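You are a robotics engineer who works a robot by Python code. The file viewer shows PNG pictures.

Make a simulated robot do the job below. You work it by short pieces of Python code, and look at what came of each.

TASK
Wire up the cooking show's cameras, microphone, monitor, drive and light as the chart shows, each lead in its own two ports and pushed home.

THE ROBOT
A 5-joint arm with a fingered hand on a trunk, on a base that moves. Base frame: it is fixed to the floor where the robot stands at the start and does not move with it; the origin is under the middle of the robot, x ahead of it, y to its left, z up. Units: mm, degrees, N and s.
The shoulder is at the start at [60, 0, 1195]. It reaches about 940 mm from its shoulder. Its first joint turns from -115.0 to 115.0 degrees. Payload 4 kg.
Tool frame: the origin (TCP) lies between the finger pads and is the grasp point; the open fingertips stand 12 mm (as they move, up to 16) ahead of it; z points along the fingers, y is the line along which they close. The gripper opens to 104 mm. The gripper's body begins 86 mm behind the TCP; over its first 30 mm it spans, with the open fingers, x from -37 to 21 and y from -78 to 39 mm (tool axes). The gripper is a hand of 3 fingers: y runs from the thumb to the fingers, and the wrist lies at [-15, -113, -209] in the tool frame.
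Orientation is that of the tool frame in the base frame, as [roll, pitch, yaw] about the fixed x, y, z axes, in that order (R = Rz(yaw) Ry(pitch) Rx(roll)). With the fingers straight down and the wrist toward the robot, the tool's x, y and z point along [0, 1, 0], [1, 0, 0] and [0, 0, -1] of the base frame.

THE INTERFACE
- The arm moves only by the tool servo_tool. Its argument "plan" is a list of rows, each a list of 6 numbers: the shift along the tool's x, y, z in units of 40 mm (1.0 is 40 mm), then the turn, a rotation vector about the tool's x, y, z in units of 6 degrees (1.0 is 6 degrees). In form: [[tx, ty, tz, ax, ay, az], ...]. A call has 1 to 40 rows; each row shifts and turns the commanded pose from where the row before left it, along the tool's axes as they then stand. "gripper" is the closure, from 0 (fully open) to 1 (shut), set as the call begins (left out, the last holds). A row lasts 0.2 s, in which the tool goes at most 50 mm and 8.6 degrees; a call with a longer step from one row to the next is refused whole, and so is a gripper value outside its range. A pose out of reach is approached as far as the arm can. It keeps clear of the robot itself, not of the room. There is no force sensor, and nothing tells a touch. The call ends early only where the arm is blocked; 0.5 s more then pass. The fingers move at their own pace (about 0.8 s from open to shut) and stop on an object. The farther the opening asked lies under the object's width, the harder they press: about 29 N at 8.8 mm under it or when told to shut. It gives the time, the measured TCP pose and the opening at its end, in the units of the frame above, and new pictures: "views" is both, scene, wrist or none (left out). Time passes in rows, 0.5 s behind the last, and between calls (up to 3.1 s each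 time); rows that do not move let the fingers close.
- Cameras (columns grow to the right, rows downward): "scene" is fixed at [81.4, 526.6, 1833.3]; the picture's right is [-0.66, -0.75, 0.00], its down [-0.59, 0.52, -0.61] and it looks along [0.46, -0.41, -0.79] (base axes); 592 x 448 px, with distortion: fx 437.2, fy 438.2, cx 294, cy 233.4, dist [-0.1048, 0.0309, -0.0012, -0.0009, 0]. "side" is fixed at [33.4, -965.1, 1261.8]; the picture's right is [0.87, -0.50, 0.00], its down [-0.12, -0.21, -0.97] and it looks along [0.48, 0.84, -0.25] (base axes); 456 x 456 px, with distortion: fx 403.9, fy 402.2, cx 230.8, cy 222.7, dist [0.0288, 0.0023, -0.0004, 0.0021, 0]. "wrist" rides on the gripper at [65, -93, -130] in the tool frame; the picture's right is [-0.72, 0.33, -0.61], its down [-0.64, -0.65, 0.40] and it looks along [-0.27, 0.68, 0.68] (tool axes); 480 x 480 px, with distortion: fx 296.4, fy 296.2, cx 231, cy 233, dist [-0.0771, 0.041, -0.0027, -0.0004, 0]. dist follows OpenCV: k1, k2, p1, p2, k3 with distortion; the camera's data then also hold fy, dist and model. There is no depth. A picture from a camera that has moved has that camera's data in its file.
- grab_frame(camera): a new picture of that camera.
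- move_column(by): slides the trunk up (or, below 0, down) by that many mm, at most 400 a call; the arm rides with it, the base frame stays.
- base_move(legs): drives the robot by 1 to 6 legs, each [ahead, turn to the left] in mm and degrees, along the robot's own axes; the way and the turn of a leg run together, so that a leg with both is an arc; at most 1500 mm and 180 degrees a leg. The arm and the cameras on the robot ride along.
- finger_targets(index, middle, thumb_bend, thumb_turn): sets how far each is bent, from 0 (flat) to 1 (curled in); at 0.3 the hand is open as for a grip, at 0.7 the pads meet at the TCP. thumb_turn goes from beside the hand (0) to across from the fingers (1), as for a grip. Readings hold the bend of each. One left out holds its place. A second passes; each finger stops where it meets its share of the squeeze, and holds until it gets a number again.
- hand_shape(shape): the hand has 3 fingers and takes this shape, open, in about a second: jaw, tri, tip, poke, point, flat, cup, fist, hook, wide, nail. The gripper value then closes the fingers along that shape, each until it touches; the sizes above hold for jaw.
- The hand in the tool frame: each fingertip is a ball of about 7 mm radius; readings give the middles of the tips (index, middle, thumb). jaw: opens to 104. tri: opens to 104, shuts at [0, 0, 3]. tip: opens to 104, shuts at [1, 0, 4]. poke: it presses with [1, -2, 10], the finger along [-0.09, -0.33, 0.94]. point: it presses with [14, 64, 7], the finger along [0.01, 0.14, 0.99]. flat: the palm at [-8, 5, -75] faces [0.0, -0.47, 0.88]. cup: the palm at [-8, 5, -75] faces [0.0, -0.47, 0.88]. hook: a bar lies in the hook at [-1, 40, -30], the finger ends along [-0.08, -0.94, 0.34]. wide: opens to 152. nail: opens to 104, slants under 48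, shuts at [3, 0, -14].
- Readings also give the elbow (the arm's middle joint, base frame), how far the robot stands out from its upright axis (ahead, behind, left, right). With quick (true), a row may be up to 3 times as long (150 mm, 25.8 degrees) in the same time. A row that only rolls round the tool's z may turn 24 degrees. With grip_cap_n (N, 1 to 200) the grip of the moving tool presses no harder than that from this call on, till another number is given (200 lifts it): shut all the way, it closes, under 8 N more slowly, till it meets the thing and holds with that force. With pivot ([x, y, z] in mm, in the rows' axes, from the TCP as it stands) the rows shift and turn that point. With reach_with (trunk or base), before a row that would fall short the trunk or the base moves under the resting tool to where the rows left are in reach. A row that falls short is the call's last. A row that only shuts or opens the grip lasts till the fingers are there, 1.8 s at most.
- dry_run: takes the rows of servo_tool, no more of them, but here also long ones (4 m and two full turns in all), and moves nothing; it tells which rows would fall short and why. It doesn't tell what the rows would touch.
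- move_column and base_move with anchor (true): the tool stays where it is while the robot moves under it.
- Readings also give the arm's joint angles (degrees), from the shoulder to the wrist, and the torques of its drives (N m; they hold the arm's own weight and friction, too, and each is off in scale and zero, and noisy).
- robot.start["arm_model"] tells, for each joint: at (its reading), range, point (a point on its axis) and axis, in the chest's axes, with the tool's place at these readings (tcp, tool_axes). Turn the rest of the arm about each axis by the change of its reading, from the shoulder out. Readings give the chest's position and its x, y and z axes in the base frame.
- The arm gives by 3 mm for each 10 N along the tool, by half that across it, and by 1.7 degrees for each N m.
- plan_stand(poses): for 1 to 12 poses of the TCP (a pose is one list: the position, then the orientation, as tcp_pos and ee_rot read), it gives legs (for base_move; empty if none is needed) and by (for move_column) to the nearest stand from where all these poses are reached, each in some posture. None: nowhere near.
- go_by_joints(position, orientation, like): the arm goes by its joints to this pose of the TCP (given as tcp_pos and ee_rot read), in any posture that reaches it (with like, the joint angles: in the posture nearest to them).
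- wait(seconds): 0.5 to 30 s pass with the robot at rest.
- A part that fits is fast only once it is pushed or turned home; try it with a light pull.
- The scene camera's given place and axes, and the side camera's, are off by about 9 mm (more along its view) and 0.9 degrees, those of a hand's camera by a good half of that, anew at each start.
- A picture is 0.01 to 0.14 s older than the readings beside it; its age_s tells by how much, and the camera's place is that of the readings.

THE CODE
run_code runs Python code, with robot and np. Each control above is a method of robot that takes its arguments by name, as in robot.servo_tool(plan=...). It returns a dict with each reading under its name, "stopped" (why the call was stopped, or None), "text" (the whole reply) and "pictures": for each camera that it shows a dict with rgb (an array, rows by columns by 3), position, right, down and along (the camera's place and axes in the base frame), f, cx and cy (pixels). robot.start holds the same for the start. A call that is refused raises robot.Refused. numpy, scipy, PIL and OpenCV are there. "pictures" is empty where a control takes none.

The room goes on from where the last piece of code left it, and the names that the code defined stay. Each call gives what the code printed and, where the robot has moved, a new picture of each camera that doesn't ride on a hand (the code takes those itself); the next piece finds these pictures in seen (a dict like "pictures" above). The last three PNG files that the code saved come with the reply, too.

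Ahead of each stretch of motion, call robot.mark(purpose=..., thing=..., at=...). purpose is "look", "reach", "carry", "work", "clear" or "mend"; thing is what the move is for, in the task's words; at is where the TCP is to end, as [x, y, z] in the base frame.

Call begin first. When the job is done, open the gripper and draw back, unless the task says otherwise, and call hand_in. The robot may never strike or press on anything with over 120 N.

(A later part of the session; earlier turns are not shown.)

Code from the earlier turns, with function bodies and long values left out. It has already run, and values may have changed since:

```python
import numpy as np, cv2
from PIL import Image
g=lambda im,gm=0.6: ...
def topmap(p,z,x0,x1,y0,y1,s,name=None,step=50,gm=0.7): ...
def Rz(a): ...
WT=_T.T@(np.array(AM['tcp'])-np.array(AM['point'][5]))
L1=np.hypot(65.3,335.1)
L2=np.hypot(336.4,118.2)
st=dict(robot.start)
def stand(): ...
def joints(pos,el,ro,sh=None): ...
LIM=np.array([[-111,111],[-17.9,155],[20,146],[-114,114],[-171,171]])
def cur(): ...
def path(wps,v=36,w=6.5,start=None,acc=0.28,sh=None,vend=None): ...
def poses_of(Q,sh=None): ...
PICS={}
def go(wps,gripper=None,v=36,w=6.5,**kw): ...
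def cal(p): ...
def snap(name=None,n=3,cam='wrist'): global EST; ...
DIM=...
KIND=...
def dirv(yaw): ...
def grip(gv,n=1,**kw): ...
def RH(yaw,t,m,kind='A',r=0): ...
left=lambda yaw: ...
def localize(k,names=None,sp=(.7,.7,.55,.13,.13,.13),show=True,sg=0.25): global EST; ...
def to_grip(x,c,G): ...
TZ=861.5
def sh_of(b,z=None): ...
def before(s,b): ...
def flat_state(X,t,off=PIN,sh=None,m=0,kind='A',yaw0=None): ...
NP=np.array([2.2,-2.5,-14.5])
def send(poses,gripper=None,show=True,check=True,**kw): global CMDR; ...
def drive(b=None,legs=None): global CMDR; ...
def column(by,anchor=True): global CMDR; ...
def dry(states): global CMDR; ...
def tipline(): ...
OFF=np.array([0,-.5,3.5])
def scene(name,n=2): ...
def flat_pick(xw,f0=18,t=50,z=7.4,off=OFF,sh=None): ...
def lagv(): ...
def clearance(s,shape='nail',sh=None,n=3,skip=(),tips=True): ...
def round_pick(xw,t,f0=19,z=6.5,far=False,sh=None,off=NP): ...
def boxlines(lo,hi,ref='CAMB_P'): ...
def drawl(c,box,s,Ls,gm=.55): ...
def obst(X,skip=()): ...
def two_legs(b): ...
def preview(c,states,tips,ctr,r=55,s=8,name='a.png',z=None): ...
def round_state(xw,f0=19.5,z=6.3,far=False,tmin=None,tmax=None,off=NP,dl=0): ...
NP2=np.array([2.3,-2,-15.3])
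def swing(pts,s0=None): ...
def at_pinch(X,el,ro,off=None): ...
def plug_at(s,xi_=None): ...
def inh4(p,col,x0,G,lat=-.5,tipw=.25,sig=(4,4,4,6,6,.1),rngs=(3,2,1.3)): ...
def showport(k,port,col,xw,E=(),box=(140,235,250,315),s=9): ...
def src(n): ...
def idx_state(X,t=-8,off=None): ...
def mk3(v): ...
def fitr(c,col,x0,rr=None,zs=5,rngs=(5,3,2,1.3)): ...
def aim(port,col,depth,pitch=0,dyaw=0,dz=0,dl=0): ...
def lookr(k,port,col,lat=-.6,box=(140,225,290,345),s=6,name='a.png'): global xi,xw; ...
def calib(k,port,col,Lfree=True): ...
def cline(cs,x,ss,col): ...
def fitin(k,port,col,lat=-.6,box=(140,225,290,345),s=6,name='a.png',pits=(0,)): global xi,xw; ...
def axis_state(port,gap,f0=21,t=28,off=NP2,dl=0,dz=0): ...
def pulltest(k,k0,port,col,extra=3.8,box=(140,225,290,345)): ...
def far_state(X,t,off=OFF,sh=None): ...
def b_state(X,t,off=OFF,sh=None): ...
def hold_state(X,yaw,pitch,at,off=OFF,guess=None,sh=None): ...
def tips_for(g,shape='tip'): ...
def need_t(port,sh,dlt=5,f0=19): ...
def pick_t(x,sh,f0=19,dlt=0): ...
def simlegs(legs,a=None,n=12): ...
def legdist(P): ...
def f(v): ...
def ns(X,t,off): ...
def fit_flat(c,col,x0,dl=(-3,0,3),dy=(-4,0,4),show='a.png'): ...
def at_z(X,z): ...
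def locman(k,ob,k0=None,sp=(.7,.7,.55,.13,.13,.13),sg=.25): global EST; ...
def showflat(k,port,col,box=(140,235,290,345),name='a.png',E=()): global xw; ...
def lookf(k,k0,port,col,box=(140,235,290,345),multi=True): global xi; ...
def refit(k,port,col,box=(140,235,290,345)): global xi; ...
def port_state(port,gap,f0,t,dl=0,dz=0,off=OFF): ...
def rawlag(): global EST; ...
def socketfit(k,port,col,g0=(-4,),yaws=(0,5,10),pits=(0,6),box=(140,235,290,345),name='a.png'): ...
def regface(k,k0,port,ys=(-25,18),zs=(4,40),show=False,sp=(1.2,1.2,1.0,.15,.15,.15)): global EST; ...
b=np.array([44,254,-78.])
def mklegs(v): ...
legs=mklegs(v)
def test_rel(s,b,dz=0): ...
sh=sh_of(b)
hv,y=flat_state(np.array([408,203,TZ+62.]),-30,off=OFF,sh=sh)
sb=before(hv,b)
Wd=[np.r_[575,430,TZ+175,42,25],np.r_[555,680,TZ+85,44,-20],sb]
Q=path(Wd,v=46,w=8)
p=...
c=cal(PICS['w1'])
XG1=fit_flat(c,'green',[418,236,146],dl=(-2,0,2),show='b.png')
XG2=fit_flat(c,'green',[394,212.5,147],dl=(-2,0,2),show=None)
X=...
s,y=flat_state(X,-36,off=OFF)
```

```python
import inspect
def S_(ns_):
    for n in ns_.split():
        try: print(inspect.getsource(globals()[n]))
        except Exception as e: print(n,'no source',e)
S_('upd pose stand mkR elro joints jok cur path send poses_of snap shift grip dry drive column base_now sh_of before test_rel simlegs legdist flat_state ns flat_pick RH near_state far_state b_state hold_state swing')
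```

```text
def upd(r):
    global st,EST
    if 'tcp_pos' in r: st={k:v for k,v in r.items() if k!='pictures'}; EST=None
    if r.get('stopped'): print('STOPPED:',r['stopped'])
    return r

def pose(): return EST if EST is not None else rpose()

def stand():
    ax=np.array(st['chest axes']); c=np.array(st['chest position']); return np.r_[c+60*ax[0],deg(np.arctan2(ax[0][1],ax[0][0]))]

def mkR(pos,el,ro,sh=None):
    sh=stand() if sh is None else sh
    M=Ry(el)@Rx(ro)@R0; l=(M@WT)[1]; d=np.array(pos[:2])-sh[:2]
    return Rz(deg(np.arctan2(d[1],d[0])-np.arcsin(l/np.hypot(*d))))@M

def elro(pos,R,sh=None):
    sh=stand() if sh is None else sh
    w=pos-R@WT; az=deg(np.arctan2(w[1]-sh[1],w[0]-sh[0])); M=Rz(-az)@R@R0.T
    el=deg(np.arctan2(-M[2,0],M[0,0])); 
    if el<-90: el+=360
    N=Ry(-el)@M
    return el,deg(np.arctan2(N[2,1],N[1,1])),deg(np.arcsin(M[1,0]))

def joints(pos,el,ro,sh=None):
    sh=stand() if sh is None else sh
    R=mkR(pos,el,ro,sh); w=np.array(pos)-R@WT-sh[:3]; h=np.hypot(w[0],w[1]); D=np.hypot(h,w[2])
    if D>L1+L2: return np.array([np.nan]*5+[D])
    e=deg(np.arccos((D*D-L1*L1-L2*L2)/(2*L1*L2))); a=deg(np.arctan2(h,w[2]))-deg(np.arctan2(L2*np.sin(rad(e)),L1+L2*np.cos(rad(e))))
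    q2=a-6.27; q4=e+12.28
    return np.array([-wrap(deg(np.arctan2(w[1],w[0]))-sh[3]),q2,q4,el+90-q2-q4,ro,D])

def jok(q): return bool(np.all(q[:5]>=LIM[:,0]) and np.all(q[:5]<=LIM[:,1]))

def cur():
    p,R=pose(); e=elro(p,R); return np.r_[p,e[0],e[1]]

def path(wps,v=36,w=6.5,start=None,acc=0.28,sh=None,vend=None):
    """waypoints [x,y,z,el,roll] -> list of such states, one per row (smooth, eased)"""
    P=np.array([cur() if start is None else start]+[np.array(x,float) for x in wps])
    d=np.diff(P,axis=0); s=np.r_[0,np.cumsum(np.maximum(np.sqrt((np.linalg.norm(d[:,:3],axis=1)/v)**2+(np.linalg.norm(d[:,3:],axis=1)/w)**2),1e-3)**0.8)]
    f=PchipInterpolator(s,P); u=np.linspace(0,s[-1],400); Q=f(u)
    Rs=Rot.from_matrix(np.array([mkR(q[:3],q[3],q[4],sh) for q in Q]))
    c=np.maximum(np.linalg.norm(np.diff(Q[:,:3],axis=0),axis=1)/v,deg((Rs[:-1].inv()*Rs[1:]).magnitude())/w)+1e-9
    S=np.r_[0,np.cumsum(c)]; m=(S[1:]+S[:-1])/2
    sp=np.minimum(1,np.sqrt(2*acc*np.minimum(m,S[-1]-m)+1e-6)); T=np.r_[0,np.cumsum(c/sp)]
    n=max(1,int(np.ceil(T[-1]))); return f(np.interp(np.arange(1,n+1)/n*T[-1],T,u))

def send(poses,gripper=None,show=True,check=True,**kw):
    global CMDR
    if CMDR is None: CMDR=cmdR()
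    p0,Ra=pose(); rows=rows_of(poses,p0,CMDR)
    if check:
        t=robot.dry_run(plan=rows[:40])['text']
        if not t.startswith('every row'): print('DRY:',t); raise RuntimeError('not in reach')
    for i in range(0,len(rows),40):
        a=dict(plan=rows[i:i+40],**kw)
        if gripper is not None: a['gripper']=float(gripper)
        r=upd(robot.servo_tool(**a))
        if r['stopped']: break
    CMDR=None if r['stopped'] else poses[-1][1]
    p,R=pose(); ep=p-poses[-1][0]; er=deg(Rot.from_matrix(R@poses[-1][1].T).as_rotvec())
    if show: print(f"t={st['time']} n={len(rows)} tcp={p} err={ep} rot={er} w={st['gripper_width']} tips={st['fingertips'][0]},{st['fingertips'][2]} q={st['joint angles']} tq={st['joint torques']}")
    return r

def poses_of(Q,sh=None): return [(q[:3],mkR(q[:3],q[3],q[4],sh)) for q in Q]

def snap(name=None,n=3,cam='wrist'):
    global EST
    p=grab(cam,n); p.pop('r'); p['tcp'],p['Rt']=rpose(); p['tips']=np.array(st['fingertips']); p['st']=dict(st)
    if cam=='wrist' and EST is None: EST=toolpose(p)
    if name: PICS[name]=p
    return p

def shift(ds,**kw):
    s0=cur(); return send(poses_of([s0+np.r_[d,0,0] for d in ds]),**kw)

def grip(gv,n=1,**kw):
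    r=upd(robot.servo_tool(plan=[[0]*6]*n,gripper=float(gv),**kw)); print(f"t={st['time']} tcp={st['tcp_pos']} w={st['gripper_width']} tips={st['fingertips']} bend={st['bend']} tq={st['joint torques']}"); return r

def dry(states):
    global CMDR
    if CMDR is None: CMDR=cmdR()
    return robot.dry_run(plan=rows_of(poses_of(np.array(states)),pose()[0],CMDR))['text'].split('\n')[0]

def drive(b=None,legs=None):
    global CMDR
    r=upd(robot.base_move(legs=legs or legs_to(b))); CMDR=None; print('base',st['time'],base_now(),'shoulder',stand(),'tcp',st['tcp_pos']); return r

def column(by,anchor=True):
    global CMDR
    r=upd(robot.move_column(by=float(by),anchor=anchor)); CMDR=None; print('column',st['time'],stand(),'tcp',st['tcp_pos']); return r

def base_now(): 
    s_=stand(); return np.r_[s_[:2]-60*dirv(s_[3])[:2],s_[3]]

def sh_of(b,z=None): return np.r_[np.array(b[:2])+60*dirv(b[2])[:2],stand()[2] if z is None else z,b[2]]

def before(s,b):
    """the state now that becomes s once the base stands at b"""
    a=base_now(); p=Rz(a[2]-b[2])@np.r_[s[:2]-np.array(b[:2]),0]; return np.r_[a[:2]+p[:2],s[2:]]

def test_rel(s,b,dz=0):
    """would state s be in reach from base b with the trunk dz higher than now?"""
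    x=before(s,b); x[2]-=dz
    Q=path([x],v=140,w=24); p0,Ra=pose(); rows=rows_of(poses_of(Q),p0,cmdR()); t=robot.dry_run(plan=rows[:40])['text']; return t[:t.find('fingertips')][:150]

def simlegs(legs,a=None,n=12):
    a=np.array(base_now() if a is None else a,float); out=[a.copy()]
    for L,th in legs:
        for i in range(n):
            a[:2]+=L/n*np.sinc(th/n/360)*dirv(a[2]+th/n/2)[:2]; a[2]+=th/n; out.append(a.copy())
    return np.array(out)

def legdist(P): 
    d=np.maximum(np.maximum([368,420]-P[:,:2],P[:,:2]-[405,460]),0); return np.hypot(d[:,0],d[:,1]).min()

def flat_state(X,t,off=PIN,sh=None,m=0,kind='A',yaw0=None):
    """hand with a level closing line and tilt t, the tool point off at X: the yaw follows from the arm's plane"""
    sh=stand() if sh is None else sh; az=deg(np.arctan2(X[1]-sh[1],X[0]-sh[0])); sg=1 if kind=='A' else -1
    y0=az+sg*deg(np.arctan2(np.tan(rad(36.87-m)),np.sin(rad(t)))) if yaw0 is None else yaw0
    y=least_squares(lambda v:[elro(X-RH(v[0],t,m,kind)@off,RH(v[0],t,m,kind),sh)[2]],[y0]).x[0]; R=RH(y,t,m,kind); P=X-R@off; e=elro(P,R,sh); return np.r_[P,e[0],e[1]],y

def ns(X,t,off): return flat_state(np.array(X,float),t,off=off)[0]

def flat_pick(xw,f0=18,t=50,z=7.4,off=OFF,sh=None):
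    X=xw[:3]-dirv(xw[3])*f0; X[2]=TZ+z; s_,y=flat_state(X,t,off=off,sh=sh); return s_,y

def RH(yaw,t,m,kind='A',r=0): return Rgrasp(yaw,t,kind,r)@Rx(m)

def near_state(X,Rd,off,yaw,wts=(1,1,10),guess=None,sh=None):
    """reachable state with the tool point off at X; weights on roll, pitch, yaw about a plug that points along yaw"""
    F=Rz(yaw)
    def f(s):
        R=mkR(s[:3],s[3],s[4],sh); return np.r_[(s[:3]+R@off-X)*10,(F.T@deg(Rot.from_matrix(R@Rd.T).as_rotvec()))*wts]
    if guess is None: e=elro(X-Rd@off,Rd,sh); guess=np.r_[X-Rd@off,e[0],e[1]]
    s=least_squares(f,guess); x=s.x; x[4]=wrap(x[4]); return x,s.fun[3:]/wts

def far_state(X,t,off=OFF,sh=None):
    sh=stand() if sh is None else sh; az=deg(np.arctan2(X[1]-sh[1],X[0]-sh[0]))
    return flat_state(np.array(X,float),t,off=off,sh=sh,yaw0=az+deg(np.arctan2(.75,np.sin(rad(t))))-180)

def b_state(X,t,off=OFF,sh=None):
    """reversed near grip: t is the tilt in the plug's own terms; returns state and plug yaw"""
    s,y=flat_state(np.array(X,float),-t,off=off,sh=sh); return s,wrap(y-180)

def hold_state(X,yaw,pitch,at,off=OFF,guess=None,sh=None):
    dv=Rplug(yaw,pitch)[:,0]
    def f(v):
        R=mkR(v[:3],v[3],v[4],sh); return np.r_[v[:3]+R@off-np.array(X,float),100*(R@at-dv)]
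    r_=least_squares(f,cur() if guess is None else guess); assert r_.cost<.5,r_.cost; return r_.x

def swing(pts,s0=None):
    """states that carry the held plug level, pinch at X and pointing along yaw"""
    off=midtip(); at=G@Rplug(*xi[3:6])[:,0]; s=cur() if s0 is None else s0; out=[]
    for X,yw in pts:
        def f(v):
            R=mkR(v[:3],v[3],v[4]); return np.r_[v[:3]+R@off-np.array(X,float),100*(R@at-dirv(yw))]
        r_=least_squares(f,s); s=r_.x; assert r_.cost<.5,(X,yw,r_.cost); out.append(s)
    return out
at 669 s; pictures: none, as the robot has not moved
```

```python
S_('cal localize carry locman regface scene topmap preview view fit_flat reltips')
print(DIM,KIND,OFF,NP,NP2,WT,LIM,L1,L2)
print(st)
Image.fromarray(g(PICS['w1']['rgb'])).resize((960,960),Image.LANCZOS).save('a.png')
```

```text
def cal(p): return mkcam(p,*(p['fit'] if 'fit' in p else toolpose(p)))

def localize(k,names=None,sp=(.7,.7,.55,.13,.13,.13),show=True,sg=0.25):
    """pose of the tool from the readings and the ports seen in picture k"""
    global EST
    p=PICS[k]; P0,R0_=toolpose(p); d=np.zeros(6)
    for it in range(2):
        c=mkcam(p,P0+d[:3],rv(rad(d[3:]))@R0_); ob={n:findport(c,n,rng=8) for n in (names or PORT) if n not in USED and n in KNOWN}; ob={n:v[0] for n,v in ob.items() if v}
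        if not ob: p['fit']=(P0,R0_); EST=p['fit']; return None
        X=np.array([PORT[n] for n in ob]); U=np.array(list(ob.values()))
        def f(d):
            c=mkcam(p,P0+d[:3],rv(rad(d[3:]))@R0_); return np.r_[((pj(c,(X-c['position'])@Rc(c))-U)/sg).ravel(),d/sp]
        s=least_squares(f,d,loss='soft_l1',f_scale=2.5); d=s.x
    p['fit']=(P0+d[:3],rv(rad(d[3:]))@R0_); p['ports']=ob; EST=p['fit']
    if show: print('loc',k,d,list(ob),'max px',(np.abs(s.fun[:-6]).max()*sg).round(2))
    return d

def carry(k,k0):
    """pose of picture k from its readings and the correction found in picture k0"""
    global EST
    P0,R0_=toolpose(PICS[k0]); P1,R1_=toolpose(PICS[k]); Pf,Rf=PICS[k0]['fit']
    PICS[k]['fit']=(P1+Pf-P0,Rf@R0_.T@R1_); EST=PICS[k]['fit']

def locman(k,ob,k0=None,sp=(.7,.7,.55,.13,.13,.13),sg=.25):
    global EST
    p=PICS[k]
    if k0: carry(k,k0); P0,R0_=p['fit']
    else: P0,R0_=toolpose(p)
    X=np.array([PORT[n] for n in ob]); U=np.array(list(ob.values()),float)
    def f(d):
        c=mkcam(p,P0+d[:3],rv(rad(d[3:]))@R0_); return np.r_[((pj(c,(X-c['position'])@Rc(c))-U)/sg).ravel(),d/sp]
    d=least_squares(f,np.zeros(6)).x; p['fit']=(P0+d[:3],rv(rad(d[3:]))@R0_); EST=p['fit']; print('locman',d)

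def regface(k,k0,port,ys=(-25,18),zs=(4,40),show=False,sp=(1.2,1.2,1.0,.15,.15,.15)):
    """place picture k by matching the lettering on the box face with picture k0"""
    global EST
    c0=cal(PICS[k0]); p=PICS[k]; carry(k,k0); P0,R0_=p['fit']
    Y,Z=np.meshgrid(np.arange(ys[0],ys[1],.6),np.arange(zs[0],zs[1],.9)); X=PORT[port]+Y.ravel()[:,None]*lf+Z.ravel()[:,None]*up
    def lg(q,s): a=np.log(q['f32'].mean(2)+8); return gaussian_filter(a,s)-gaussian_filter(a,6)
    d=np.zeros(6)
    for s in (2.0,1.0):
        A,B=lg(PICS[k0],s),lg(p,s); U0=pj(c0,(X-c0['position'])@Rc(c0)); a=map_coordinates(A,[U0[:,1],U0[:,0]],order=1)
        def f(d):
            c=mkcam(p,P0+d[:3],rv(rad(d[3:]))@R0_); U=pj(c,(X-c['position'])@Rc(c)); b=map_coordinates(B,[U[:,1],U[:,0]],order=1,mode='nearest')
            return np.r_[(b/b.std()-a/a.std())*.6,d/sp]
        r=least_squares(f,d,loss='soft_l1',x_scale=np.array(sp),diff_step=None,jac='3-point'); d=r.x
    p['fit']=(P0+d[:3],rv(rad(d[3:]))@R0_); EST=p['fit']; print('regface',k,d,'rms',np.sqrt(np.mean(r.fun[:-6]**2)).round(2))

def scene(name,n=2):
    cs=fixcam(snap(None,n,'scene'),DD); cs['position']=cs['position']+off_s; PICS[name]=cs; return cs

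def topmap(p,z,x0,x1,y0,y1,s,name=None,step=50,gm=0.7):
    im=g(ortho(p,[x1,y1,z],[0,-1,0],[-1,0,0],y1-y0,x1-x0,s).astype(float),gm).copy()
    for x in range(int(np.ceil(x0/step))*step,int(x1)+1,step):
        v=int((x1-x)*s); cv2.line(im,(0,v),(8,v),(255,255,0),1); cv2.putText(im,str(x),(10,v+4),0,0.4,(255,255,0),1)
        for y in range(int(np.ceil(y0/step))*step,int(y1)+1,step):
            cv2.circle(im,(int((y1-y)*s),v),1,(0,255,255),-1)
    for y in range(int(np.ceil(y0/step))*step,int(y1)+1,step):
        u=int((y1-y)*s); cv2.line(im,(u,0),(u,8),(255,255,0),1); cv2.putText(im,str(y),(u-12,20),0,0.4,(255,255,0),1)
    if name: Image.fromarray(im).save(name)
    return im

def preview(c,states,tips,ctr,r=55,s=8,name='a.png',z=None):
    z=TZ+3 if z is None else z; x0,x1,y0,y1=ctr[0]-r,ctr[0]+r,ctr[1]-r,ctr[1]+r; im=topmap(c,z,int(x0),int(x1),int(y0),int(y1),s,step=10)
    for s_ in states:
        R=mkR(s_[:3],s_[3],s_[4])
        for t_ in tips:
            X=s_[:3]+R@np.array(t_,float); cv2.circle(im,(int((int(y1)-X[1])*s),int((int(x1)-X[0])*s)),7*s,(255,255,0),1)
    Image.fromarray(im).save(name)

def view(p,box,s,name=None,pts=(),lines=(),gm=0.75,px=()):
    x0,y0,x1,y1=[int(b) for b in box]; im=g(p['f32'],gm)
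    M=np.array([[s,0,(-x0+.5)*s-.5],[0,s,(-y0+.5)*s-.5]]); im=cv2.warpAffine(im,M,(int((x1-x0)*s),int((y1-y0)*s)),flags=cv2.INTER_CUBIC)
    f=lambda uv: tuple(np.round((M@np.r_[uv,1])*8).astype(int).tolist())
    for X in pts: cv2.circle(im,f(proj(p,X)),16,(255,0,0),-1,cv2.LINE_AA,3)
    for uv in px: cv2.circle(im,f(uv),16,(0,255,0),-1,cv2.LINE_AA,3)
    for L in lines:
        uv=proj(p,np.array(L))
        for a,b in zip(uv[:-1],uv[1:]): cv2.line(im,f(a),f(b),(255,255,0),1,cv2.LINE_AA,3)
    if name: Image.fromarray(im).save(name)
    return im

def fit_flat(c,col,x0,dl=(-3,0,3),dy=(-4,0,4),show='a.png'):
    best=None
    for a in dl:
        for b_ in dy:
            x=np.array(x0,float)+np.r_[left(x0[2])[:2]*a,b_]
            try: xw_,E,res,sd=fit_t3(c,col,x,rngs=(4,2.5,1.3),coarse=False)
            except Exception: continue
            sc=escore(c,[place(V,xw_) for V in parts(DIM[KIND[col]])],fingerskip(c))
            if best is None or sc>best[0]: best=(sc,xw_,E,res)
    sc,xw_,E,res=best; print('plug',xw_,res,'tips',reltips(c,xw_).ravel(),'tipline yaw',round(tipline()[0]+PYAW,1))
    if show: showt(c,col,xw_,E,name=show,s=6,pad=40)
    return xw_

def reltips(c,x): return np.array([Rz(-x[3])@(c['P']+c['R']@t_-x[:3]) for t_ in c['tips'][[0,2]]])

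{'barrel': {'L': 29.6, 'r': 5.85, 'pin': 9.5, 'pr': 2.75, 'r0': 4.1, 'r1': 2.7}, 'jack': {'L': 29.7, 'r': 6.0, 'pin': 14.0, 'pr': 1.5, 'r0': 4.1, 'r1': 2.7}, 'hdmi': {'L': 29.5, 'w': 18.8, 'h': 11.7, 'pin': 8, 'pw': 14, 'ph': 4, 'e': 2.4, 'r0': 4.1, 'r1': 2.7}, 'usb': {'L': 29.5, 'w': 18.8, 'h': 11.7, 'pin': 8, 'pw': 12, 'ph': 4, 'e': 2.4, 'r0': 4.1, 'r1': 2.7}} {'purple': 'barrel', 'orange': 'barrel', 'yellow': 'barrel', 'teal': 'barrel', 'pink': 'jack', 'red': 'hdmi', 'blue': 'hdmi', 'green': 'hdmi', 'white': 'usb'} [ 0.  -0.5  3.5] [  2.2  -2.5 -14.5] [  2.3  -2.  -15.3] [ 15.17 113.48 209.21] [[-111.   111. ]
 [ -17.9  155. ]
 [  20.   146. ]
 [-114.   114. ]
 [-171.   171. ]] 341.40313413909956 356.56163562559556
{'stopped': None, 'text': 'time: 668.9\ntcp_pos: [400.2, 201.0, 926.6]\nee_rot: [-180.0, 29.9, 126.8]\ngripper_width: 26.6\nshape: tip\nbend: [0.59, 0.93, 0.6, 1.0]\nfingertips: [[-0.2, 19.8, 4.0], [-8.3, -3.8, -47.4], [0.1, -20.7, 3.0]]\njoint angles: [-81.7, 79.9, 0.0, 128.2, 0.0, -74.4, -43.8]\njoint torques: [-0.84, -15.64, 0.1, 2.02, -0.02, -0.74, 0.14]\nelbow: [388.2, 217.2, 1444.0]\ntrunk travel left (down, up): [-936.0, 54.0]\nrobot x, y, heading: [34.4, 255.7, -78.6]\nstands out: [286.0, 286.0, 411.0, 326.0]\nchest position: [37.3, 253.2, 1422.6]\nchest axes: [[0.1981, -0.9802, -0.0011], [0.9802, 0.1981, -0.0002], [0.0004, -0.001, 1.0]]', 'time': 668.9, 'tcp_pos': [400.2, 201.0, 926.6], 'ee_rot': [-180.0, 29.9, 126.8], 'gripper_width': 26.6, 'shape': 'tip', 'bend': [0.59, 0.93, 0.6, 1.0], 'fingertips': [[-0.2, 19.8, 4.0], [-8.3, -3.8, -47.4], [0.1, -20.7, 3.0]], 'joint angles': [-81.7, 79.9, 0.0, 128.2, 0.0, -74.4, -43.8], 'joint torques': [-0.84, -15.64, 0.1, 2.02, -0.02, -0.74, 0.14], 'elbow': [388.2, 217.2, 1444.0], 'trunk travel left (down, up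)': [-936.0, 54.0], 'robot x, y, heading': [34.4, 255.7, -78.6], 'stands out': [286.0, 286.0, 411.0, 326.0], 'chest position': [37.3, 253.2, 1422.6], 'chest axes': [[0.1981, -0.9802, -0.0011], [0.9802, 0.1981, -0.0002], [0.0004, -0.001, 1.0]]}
at 669 s; pictures: a.png
```

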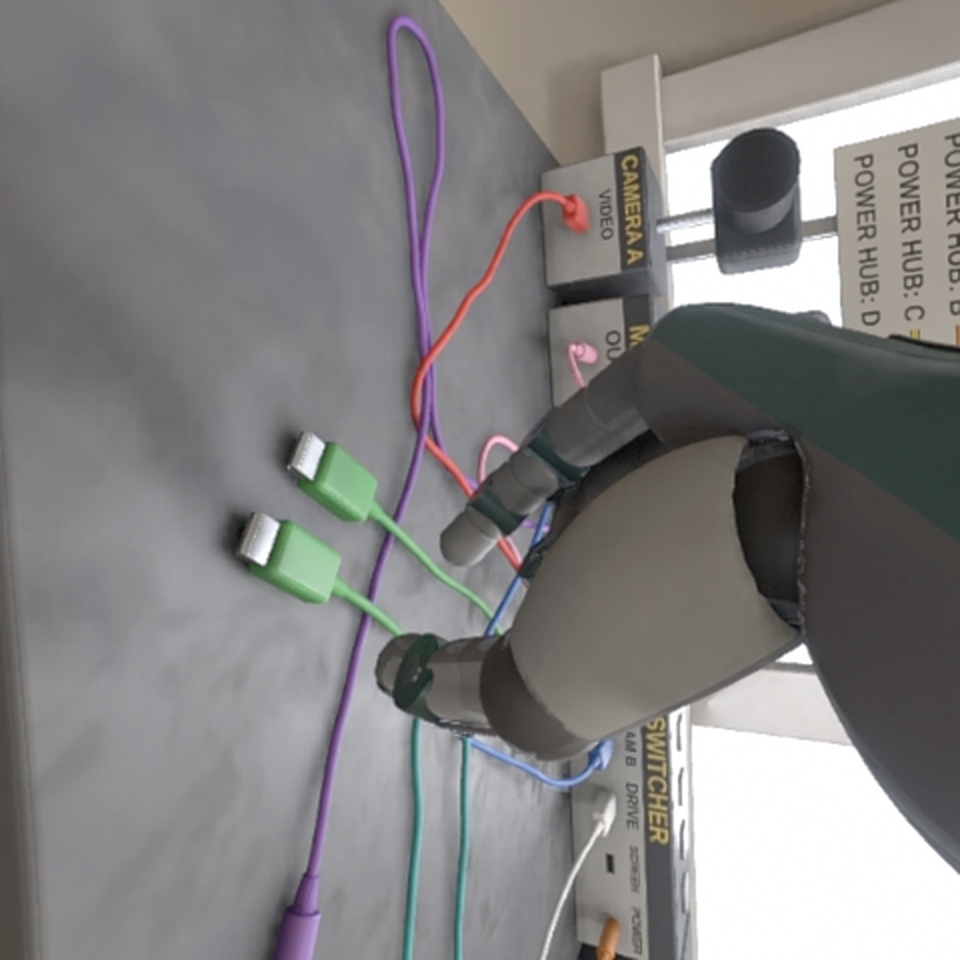

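```python
cs=scene('s400',3)
topmap(cs,TZ+2,300,760,-660,490,1.4,name='a.png')
p=snap('sd400',2,'side')
Image.fromarray(g(p['rgb'])).resize((912,912),Image.LANCZOS).save('b.png')
print(XG1,XG2)
c=cal(PICS['w1'])
S=[flat_pick(XG2,16,-35,9)[0]]
print(flat_pick(XG2,16,-35,9))
preview(c,S,tips_for(.745),XG2[:2]+[15,0],r=55,s=7,name='c.png',z=TZ+8)
```

```text
[419.24 237.07 867.35 146.96   0.     0.  ] [395.05 213.38 867.35 146.32   0.     0.  ]
(array([407.4 , 206.33, 873.37,  40.86, -49.33]), np.float64(131.8903116556725))
at 669 s; pictures: a.png, b.png, c.png
```

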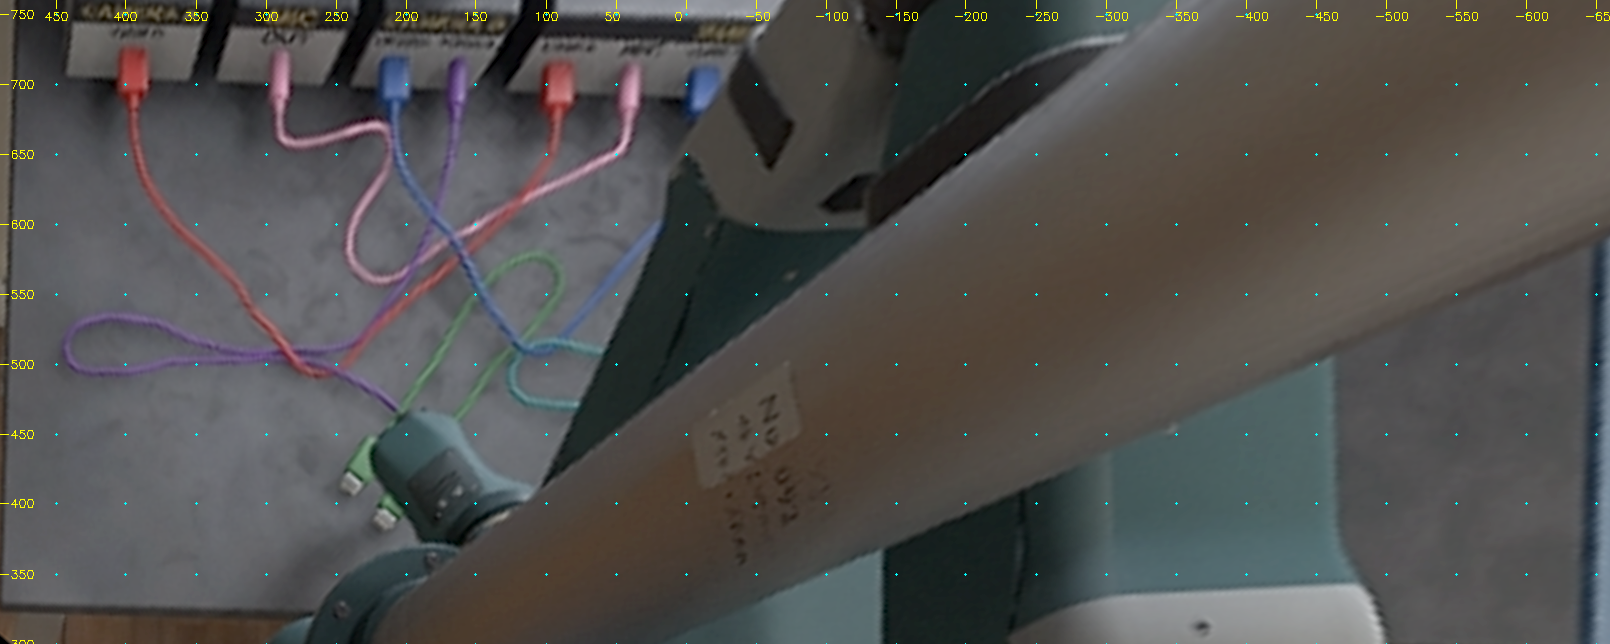

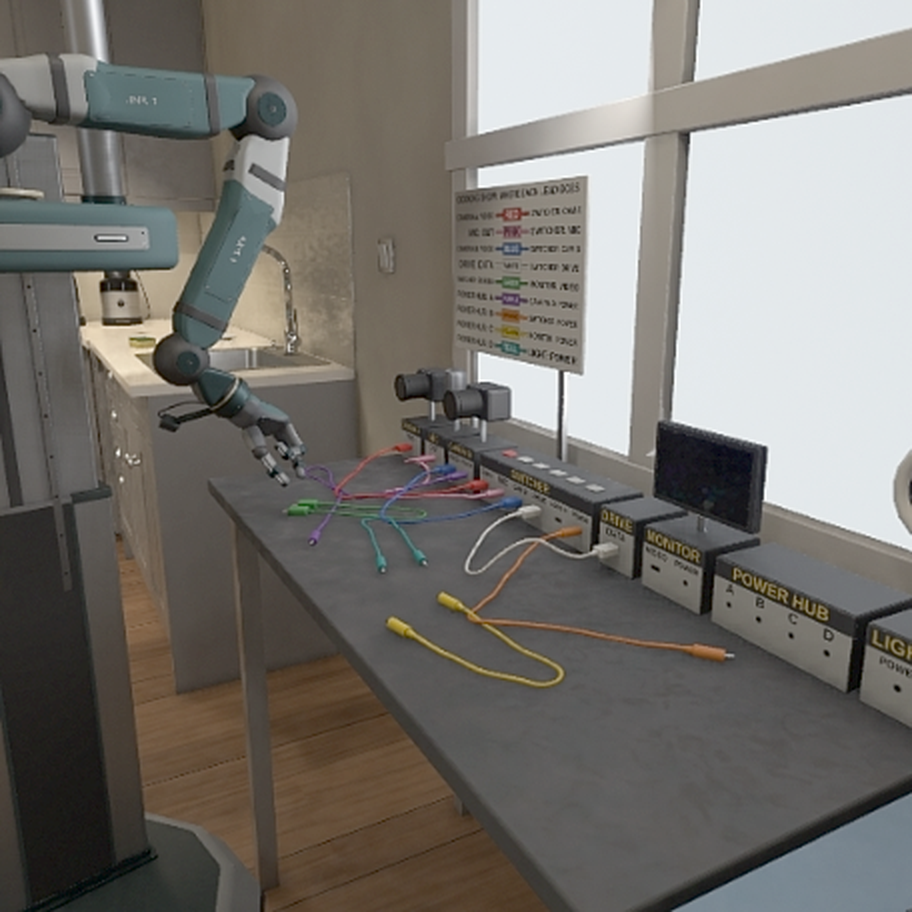

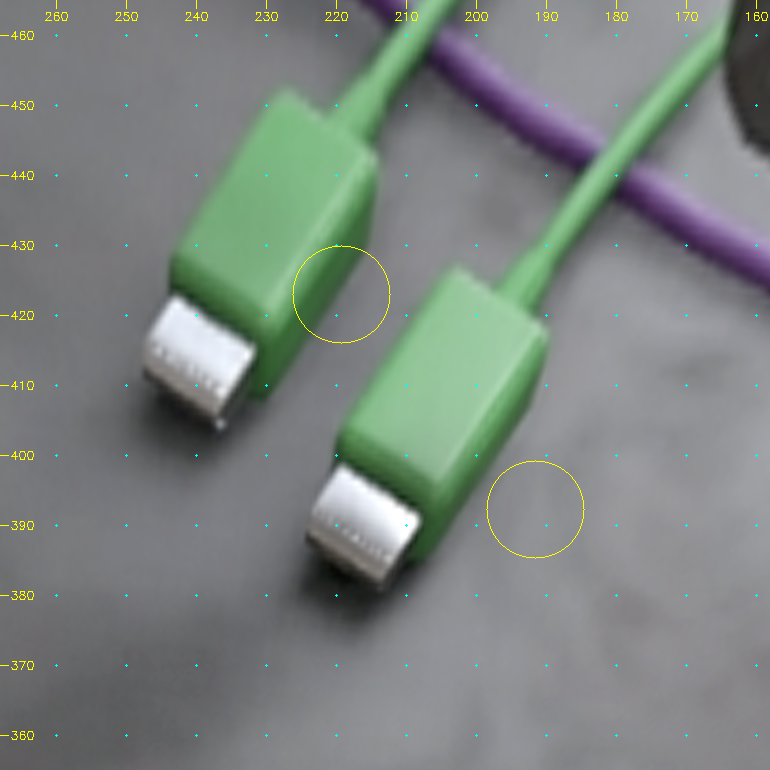

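```python
G=RH(0,-35,0).T
xg=XG2.copy(); xg[:3]+=left(XG2[3])*2.8
sP,yP=flat_pick(xg,15,-35,8.6)
print(sP,yP)
robot.mark(purpose='reach',thing='green lead',at=[float(v) for v in sP[:3]])
go([sP+[0,0,17,0,0]],v=25)
p=snap('w2',3); c=cal(p)
XG2b=fit_flat(c,'green',XG2[[0,1,3]],show='a.png'); XG1b=fit_flat(c,'green',XG1[[0,1,3]],show='b.png')
```

```text
[405.02 204.56 872.97  40.86 -49.33] 131.6365547967667
t=670.6 n=5 tcp=[405.1 204.  890.7] err=[ 0.08 -0.56  0.73] rot=[ 0.02  0.13 -0.29] w=26.6 tips=[-0.2, 19.8, 4.0],[0.1, -20.7, 3.0] q=[-82.8, 87.8, 0.0, 121.3, 0.0, -78.1, -49.2] tq=[-0.25, -16.03, 0.18, 2.17, -0.02, -0.75, 0.14]
plug [395.07 212.86 867.35 146.24   0.     0.  ] [0.13] tips [-20.   -17.18  20.14  -8.8   21.75  20.84] tipline yaw 130.2
plug [419.67 236.46 867.35 147.13   0.     0.  ] [0.29] tips [-12.41  16.3   20.14  -0.61  55.06  20.84] tipline yaw 130.2
at 671 s; pictures: scene, side, a.png, b.png
```

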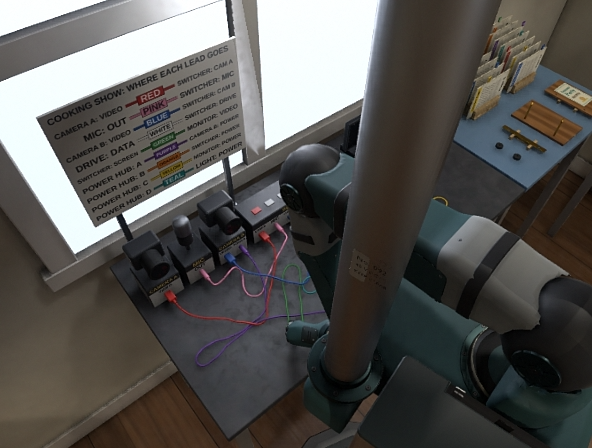

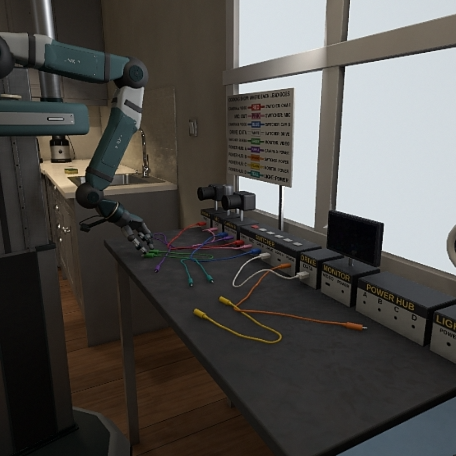

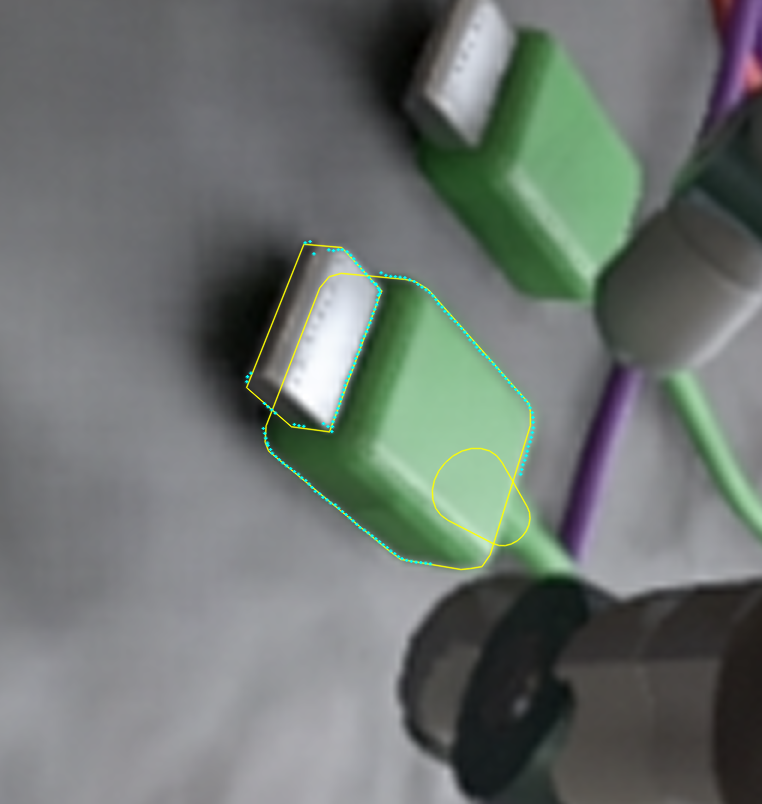

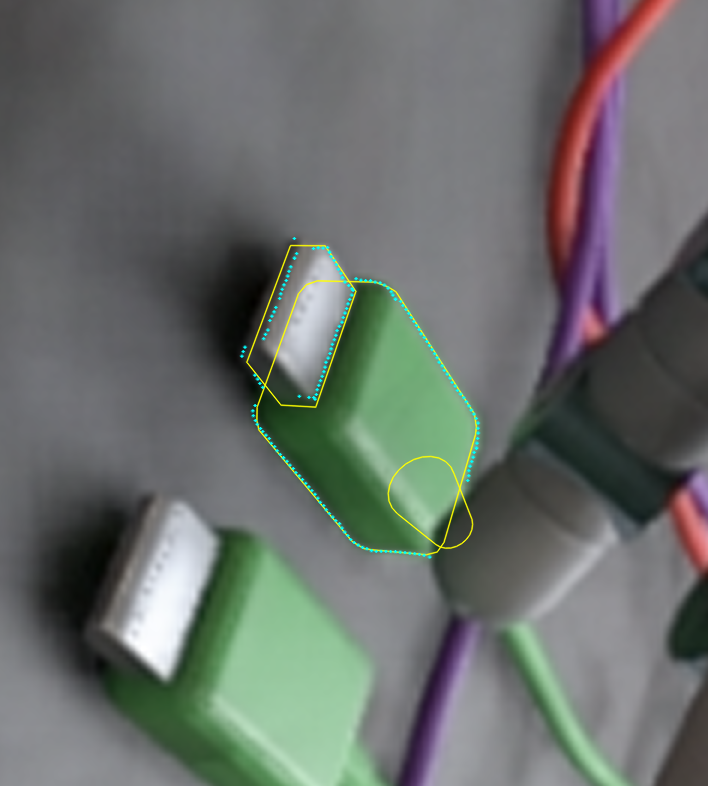

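```python
d=left(146.2)*0.4-dirv(146.2)*1.2
s1=cur()+np.r_[d[:2],-17.7,0,0]
go([s1],v=14)
grip(1.0,1,grip_cap_n=5)
p=snap('w3',2); c=cal(p)
print(tipline(),[ (c['P']+c['R']@t_).round(1) for t_ in c['tips'][[0,2]]])
xw=fit_flat(c,'green',[396,215,137],dy=(-6,-2,2,6),show='a.png')
```

```text
t=671.9 n=5 tcp=[406.3 204.5 872.7] err=[ 0.76  0.71 -0.28] rot=[-0.05 -0.06  0.06] w=26.6 tips=[-0.2, 19.8, 4.0],[0.1, -20.7, 3.0] q=[-82.6, 90.6, 0.0, 118.1, 0.0, -77.8, -49.3] tq=[-0.18, -15.43, 0.22, 1.88, -0.02, -0.7, 0.1]
t=673.1 tcp=[406.3, 204.5, 872.7] w=18.1 tips=[[0.6, 15.7, 4.3], [-8.4, -3.0, -51.1], [0.0, -15.9, 3.2]] bend=[0.63, 0.96, 0.63, 1.0] tq=[-0.29, -15.13, 0.24, 2.01, 0.0, -0.83, 0.1]
(np.float64(132.54140649151802), np.float64(2.305050855775863), np.float64(31.62483201536411)) [array([418.7, 213. , 868.4]), array([394.8, 192.2, 869.6])]
plug [392.81 211.73 867.35 142.88   0.     0.  ] [0.37] tips [-19.87 -16.57   1.02 -13.41  14.36   2.29] tipline yaw 131.1
at 673 s; pictures: scene, side, a.png
```

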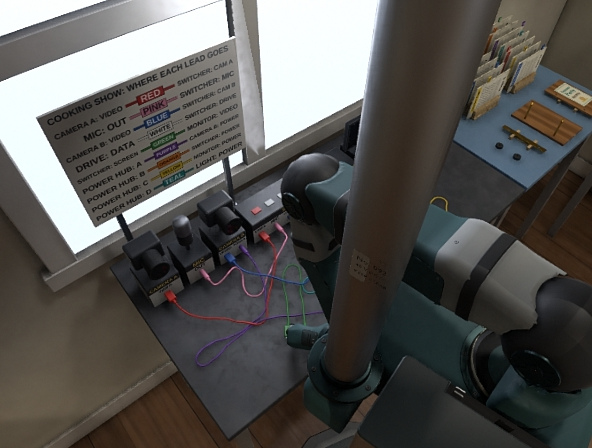

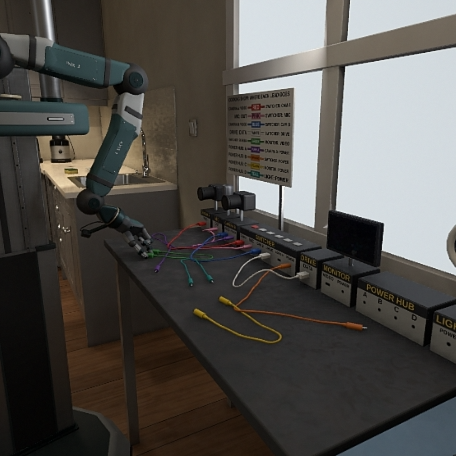

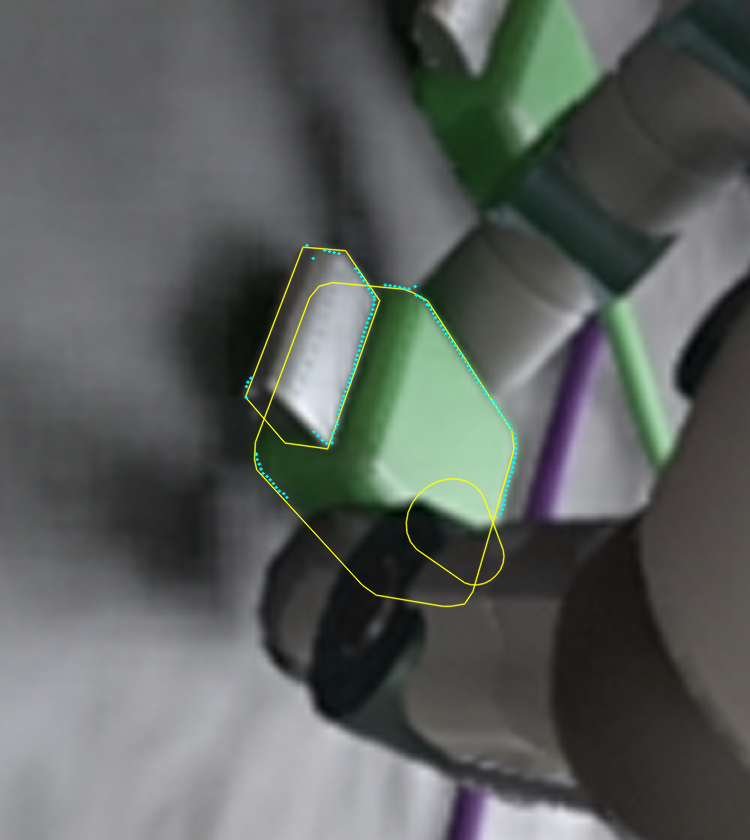

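```python
xi=to_grip(xw,c,G); print(xi)
sh=stand()
for z in (1422,1370,1340,1300):
    s_=sh.copy(); s_[2]=z
    print(z,need_t('MON_V',s_,dlt=0),need_t('MON_V',s_,dlt=-4))
    for X,t in (([560,-285,TZ+8],51),([560,-285,TZ+70],51),([420,-100,TZ+70],20),([400,50,TZ+60],-15),([440,60,TZ+8],-5)):
        s,y=flat_state(np.array(X,float),t,off=OFF,sh=s_); print('   ',X,t,round(y,1),joints(s[:3],s[3],s[4],s_).round(0))
```

```text
[14.17  4.51 -4.93 11.54 -0.11 -0.03]
1422 (64.6, array([ nan,  nan,  nan,  nan,  nan, 720.]), [(25, 'midPIP', 'table'), (25, 'thIP', 'DRIVE')]) (51.7, array([ nan,  nan,  nan,  nan,  nan, 710.]), [(25, 'thIP', 'boxes'), (31, 'idxPIP', 'boxes')])
    [560, -285, 869.5] 51 -2.5 [-32. 105.  52. -36.  64. 657.]
    [560, -285, 931.5] 51 -2.5 [-32.  92.  67. -39.  64. 619.]
    [420, -100, 931.5] 20 23.1 [-36.  73. 113. -48.  31. 447.]
    [400, 50, 921.5] -15 86.6 [-56.  74. 124. -58. -24. 391.]
    [440, 60, 869.5] -5 76.1 [-58.  81. 111. -50.  -8. 454.]
1370 (64.6, array([-37., 109.,  31., -31.,  74., 688.]), [(25, 'midPIP', 'table'), (25, 'thIP', 'DRIVE')]) (51.7, array([-37., 102.,  37., -20.,  65., 681.]), [(25, 'thIP', 'boxes'), (31, 'idxPIP', 'boxes')])
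    [560, -285, 869.5] 51 -2.5 [-32.  94.  65. -39.  64. 625.]
    [560, -285, 931.5] 51 -2.5 [-32.  83.  77. -40.  64. 589.]
    [420, -100, 931.5] 20 23.1 [-36.  64. 119. -45.  31. 414.]
    [400, 50, 921.5] -15 86.6 [-56.  65. 131. -56. -24. 354.]
    [440, 60, 869.5] -5 76.1 [-58.  72. 119. -49.  -8. 417.]
1340 (64.6, array([-37., 101.,  44., -35.,  74., 671.]), [(25, 'midPIP', 'table'), (25, 'thIP', 'DRIVE')]) (51.7, array([-37.,  95.,  47., -23.,  65., 666.]), [(25, 'thIP', 'boxes'), (31, 'idxPIP', 'boxes')])
    [560, -285, 869.5] 51 -2.5 [-32.  88.  71. -40.  64. 607.]
    [560, -285, 931.5] 51 -2.5 [-32.  78.  82. -40.  64. 574.]
    [420, -100, 931.5] 20 23.1 [-36.  59. 123. -43.  31. 398.]
    [400, 50, 921.5] -15 86.6 [-56.  59. 135. -53. -24. 334.]
    [440, 60, 869.5] -5 76.1 [-58.  67. 123. -47.  -8. 396.]
1300 (64.6, array([-37.,  92.,  55., -37.,  74., 650.]), [(25, 'midPIP', 'table'), (25, 'thIP', 'DRIVE')]) (51.7, array([-37.,  88.,  56., -24.,  65., 647.]), [(25, 'thIP', 'boxes'), (31, 'idxPIP', 'boxes')])
    [560, -285, 869.5] 51 -2.5 [-32.  82.  78. -40.  64. 585.]
    [560, -285, 931.5] 51 -2.5 [-32.  72.  87. -39.  64. 555.]
    [420, -100, 931.5] 20 23.1 [-36.  52. 127. -40.  31. 378.]
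    [400, 50, 921.5] -15 86.6 [-56.  51. 139. -50. -24. 311.]
    [440, 60, 869.5] -5 76.1 [-58.  60. 128. -45.  -8. 372.]
at 673 s; pictures: none, as the robot has not moved
```

```python
ps=snap('sd401',4,'side')
topmap(ps,TZ+2,300,720,-660,300,1.6,name='a.png')
def fsx(X,t): return flat_state(np.array(X,float),t,off=OFF)[0]
s0=cur()
W=[s0+[0,-2,22,0,0],fsx([405,150,TZ+58],-27),fsx([405,30,TZ+80],-5),fsx([430,-130,TZ+105],25),fsx([505,-275,TZ+122],50)]
Q=path(W,v=36,w=6.5); print(len(Q)); print(np.array([joints(q[:3],q[3],q[4]) for q in Q])[::2].round(0))
print(dry(Q))
```

```text
30
[[-82.  90. 119. -78. -49. 416.]
 [-80.  84. 124. -76. -47. 390.]
 [-74.  79. 127. -71. -41. 378.]
 [-68.  76. 127. -65. -33. 375.]
 [-62.  73. 127. -60. -25. 377.]
 [-57.  71. 126. -55. -17. 382.]
 [-53.  69. 125. -52.  -9. 388.]
 [-48.  69. 124. -50.  -0. 394.]
 [-44.  68. 122. -48.   9. 402.]
 [-40.  68. 120. -48.  18. 412.]
 [-37.  68. 117. -47.  28. 425.]
 [-34.  69. 113. -46.  38. 444.]
 [-31.  71. 107. -46.  48. 473.]
 [-30.  75.  97. -47.  57. 515.]
 [-29.  79.  89. -47.  62. 546.]]
every row is in reach
at 673 s; pictures: scene, side, a.png
```

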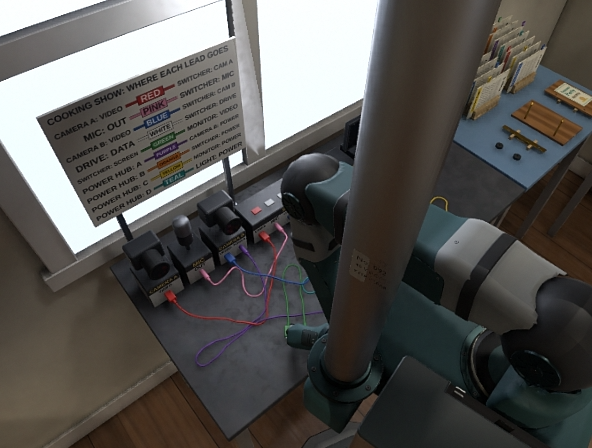

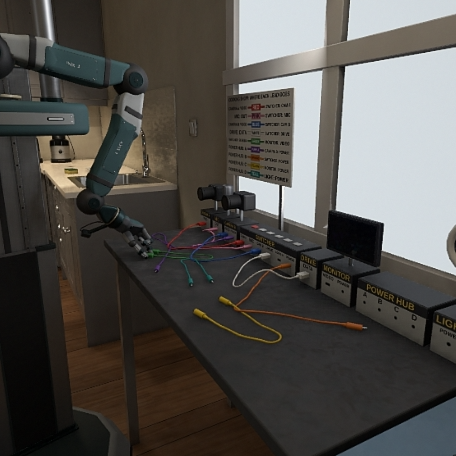

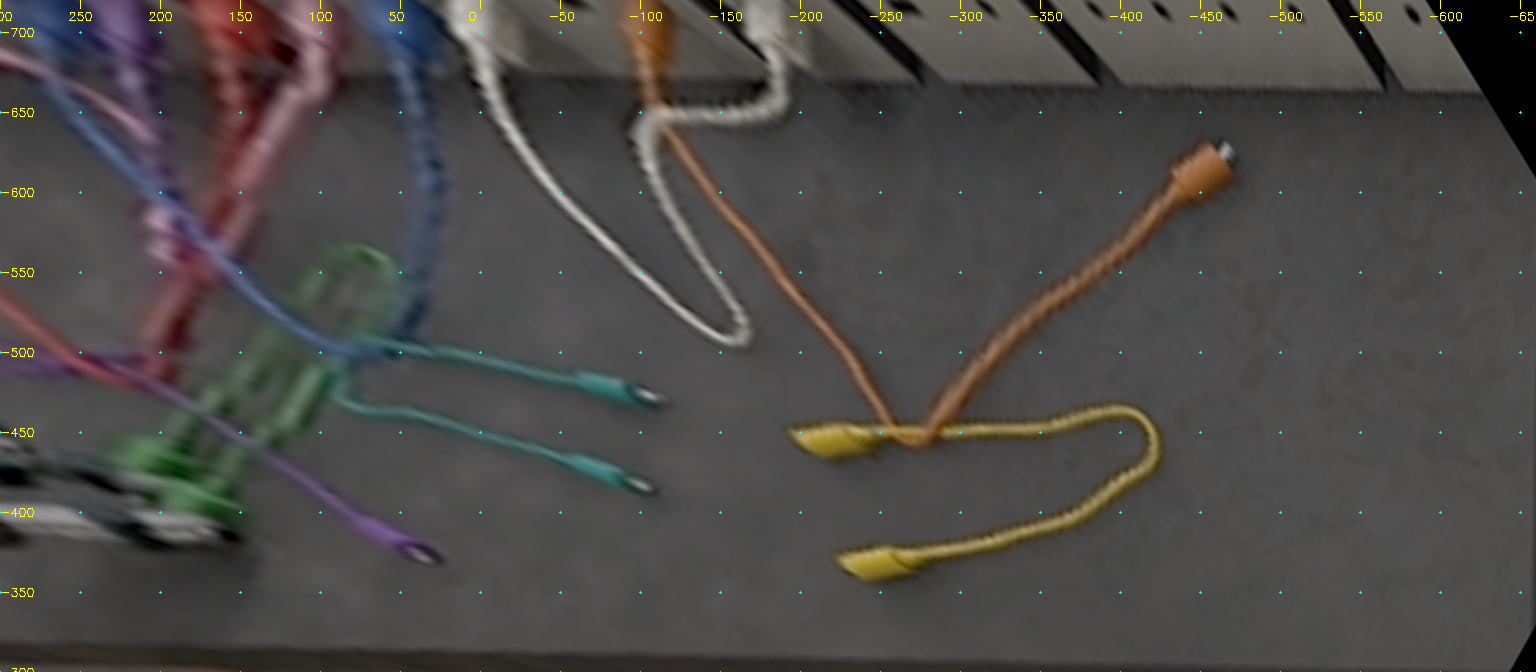

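```python
robot.mark(purpose='carry',thing='green lead',at=[505,-275,909])
send(poses_of(Q),None)
p=snap('w4',2)
Image.fromarray(g(p['rgb'])).resize((960,960),Image.LANCZOS).save('a.png')
```

```text
t=679.6 n=30 tcp=[ 502.9 -274.9  986.7] err=[0.61 0.37 0.95] rot=[-0.13  0.01  0.19] w=16.4 tips=[0.6, 15.7, 4.3],[0.0, -15.9, 3.2] q=[-29.2, 79.5, 0.0, 88.3, 0.0, -47.0, 63.1] tq=[0.02, -22.01, 0.12, -3.26, -0.01, -1.1, 0.05]
at 680 s; pictures: scene, side, a.png
```

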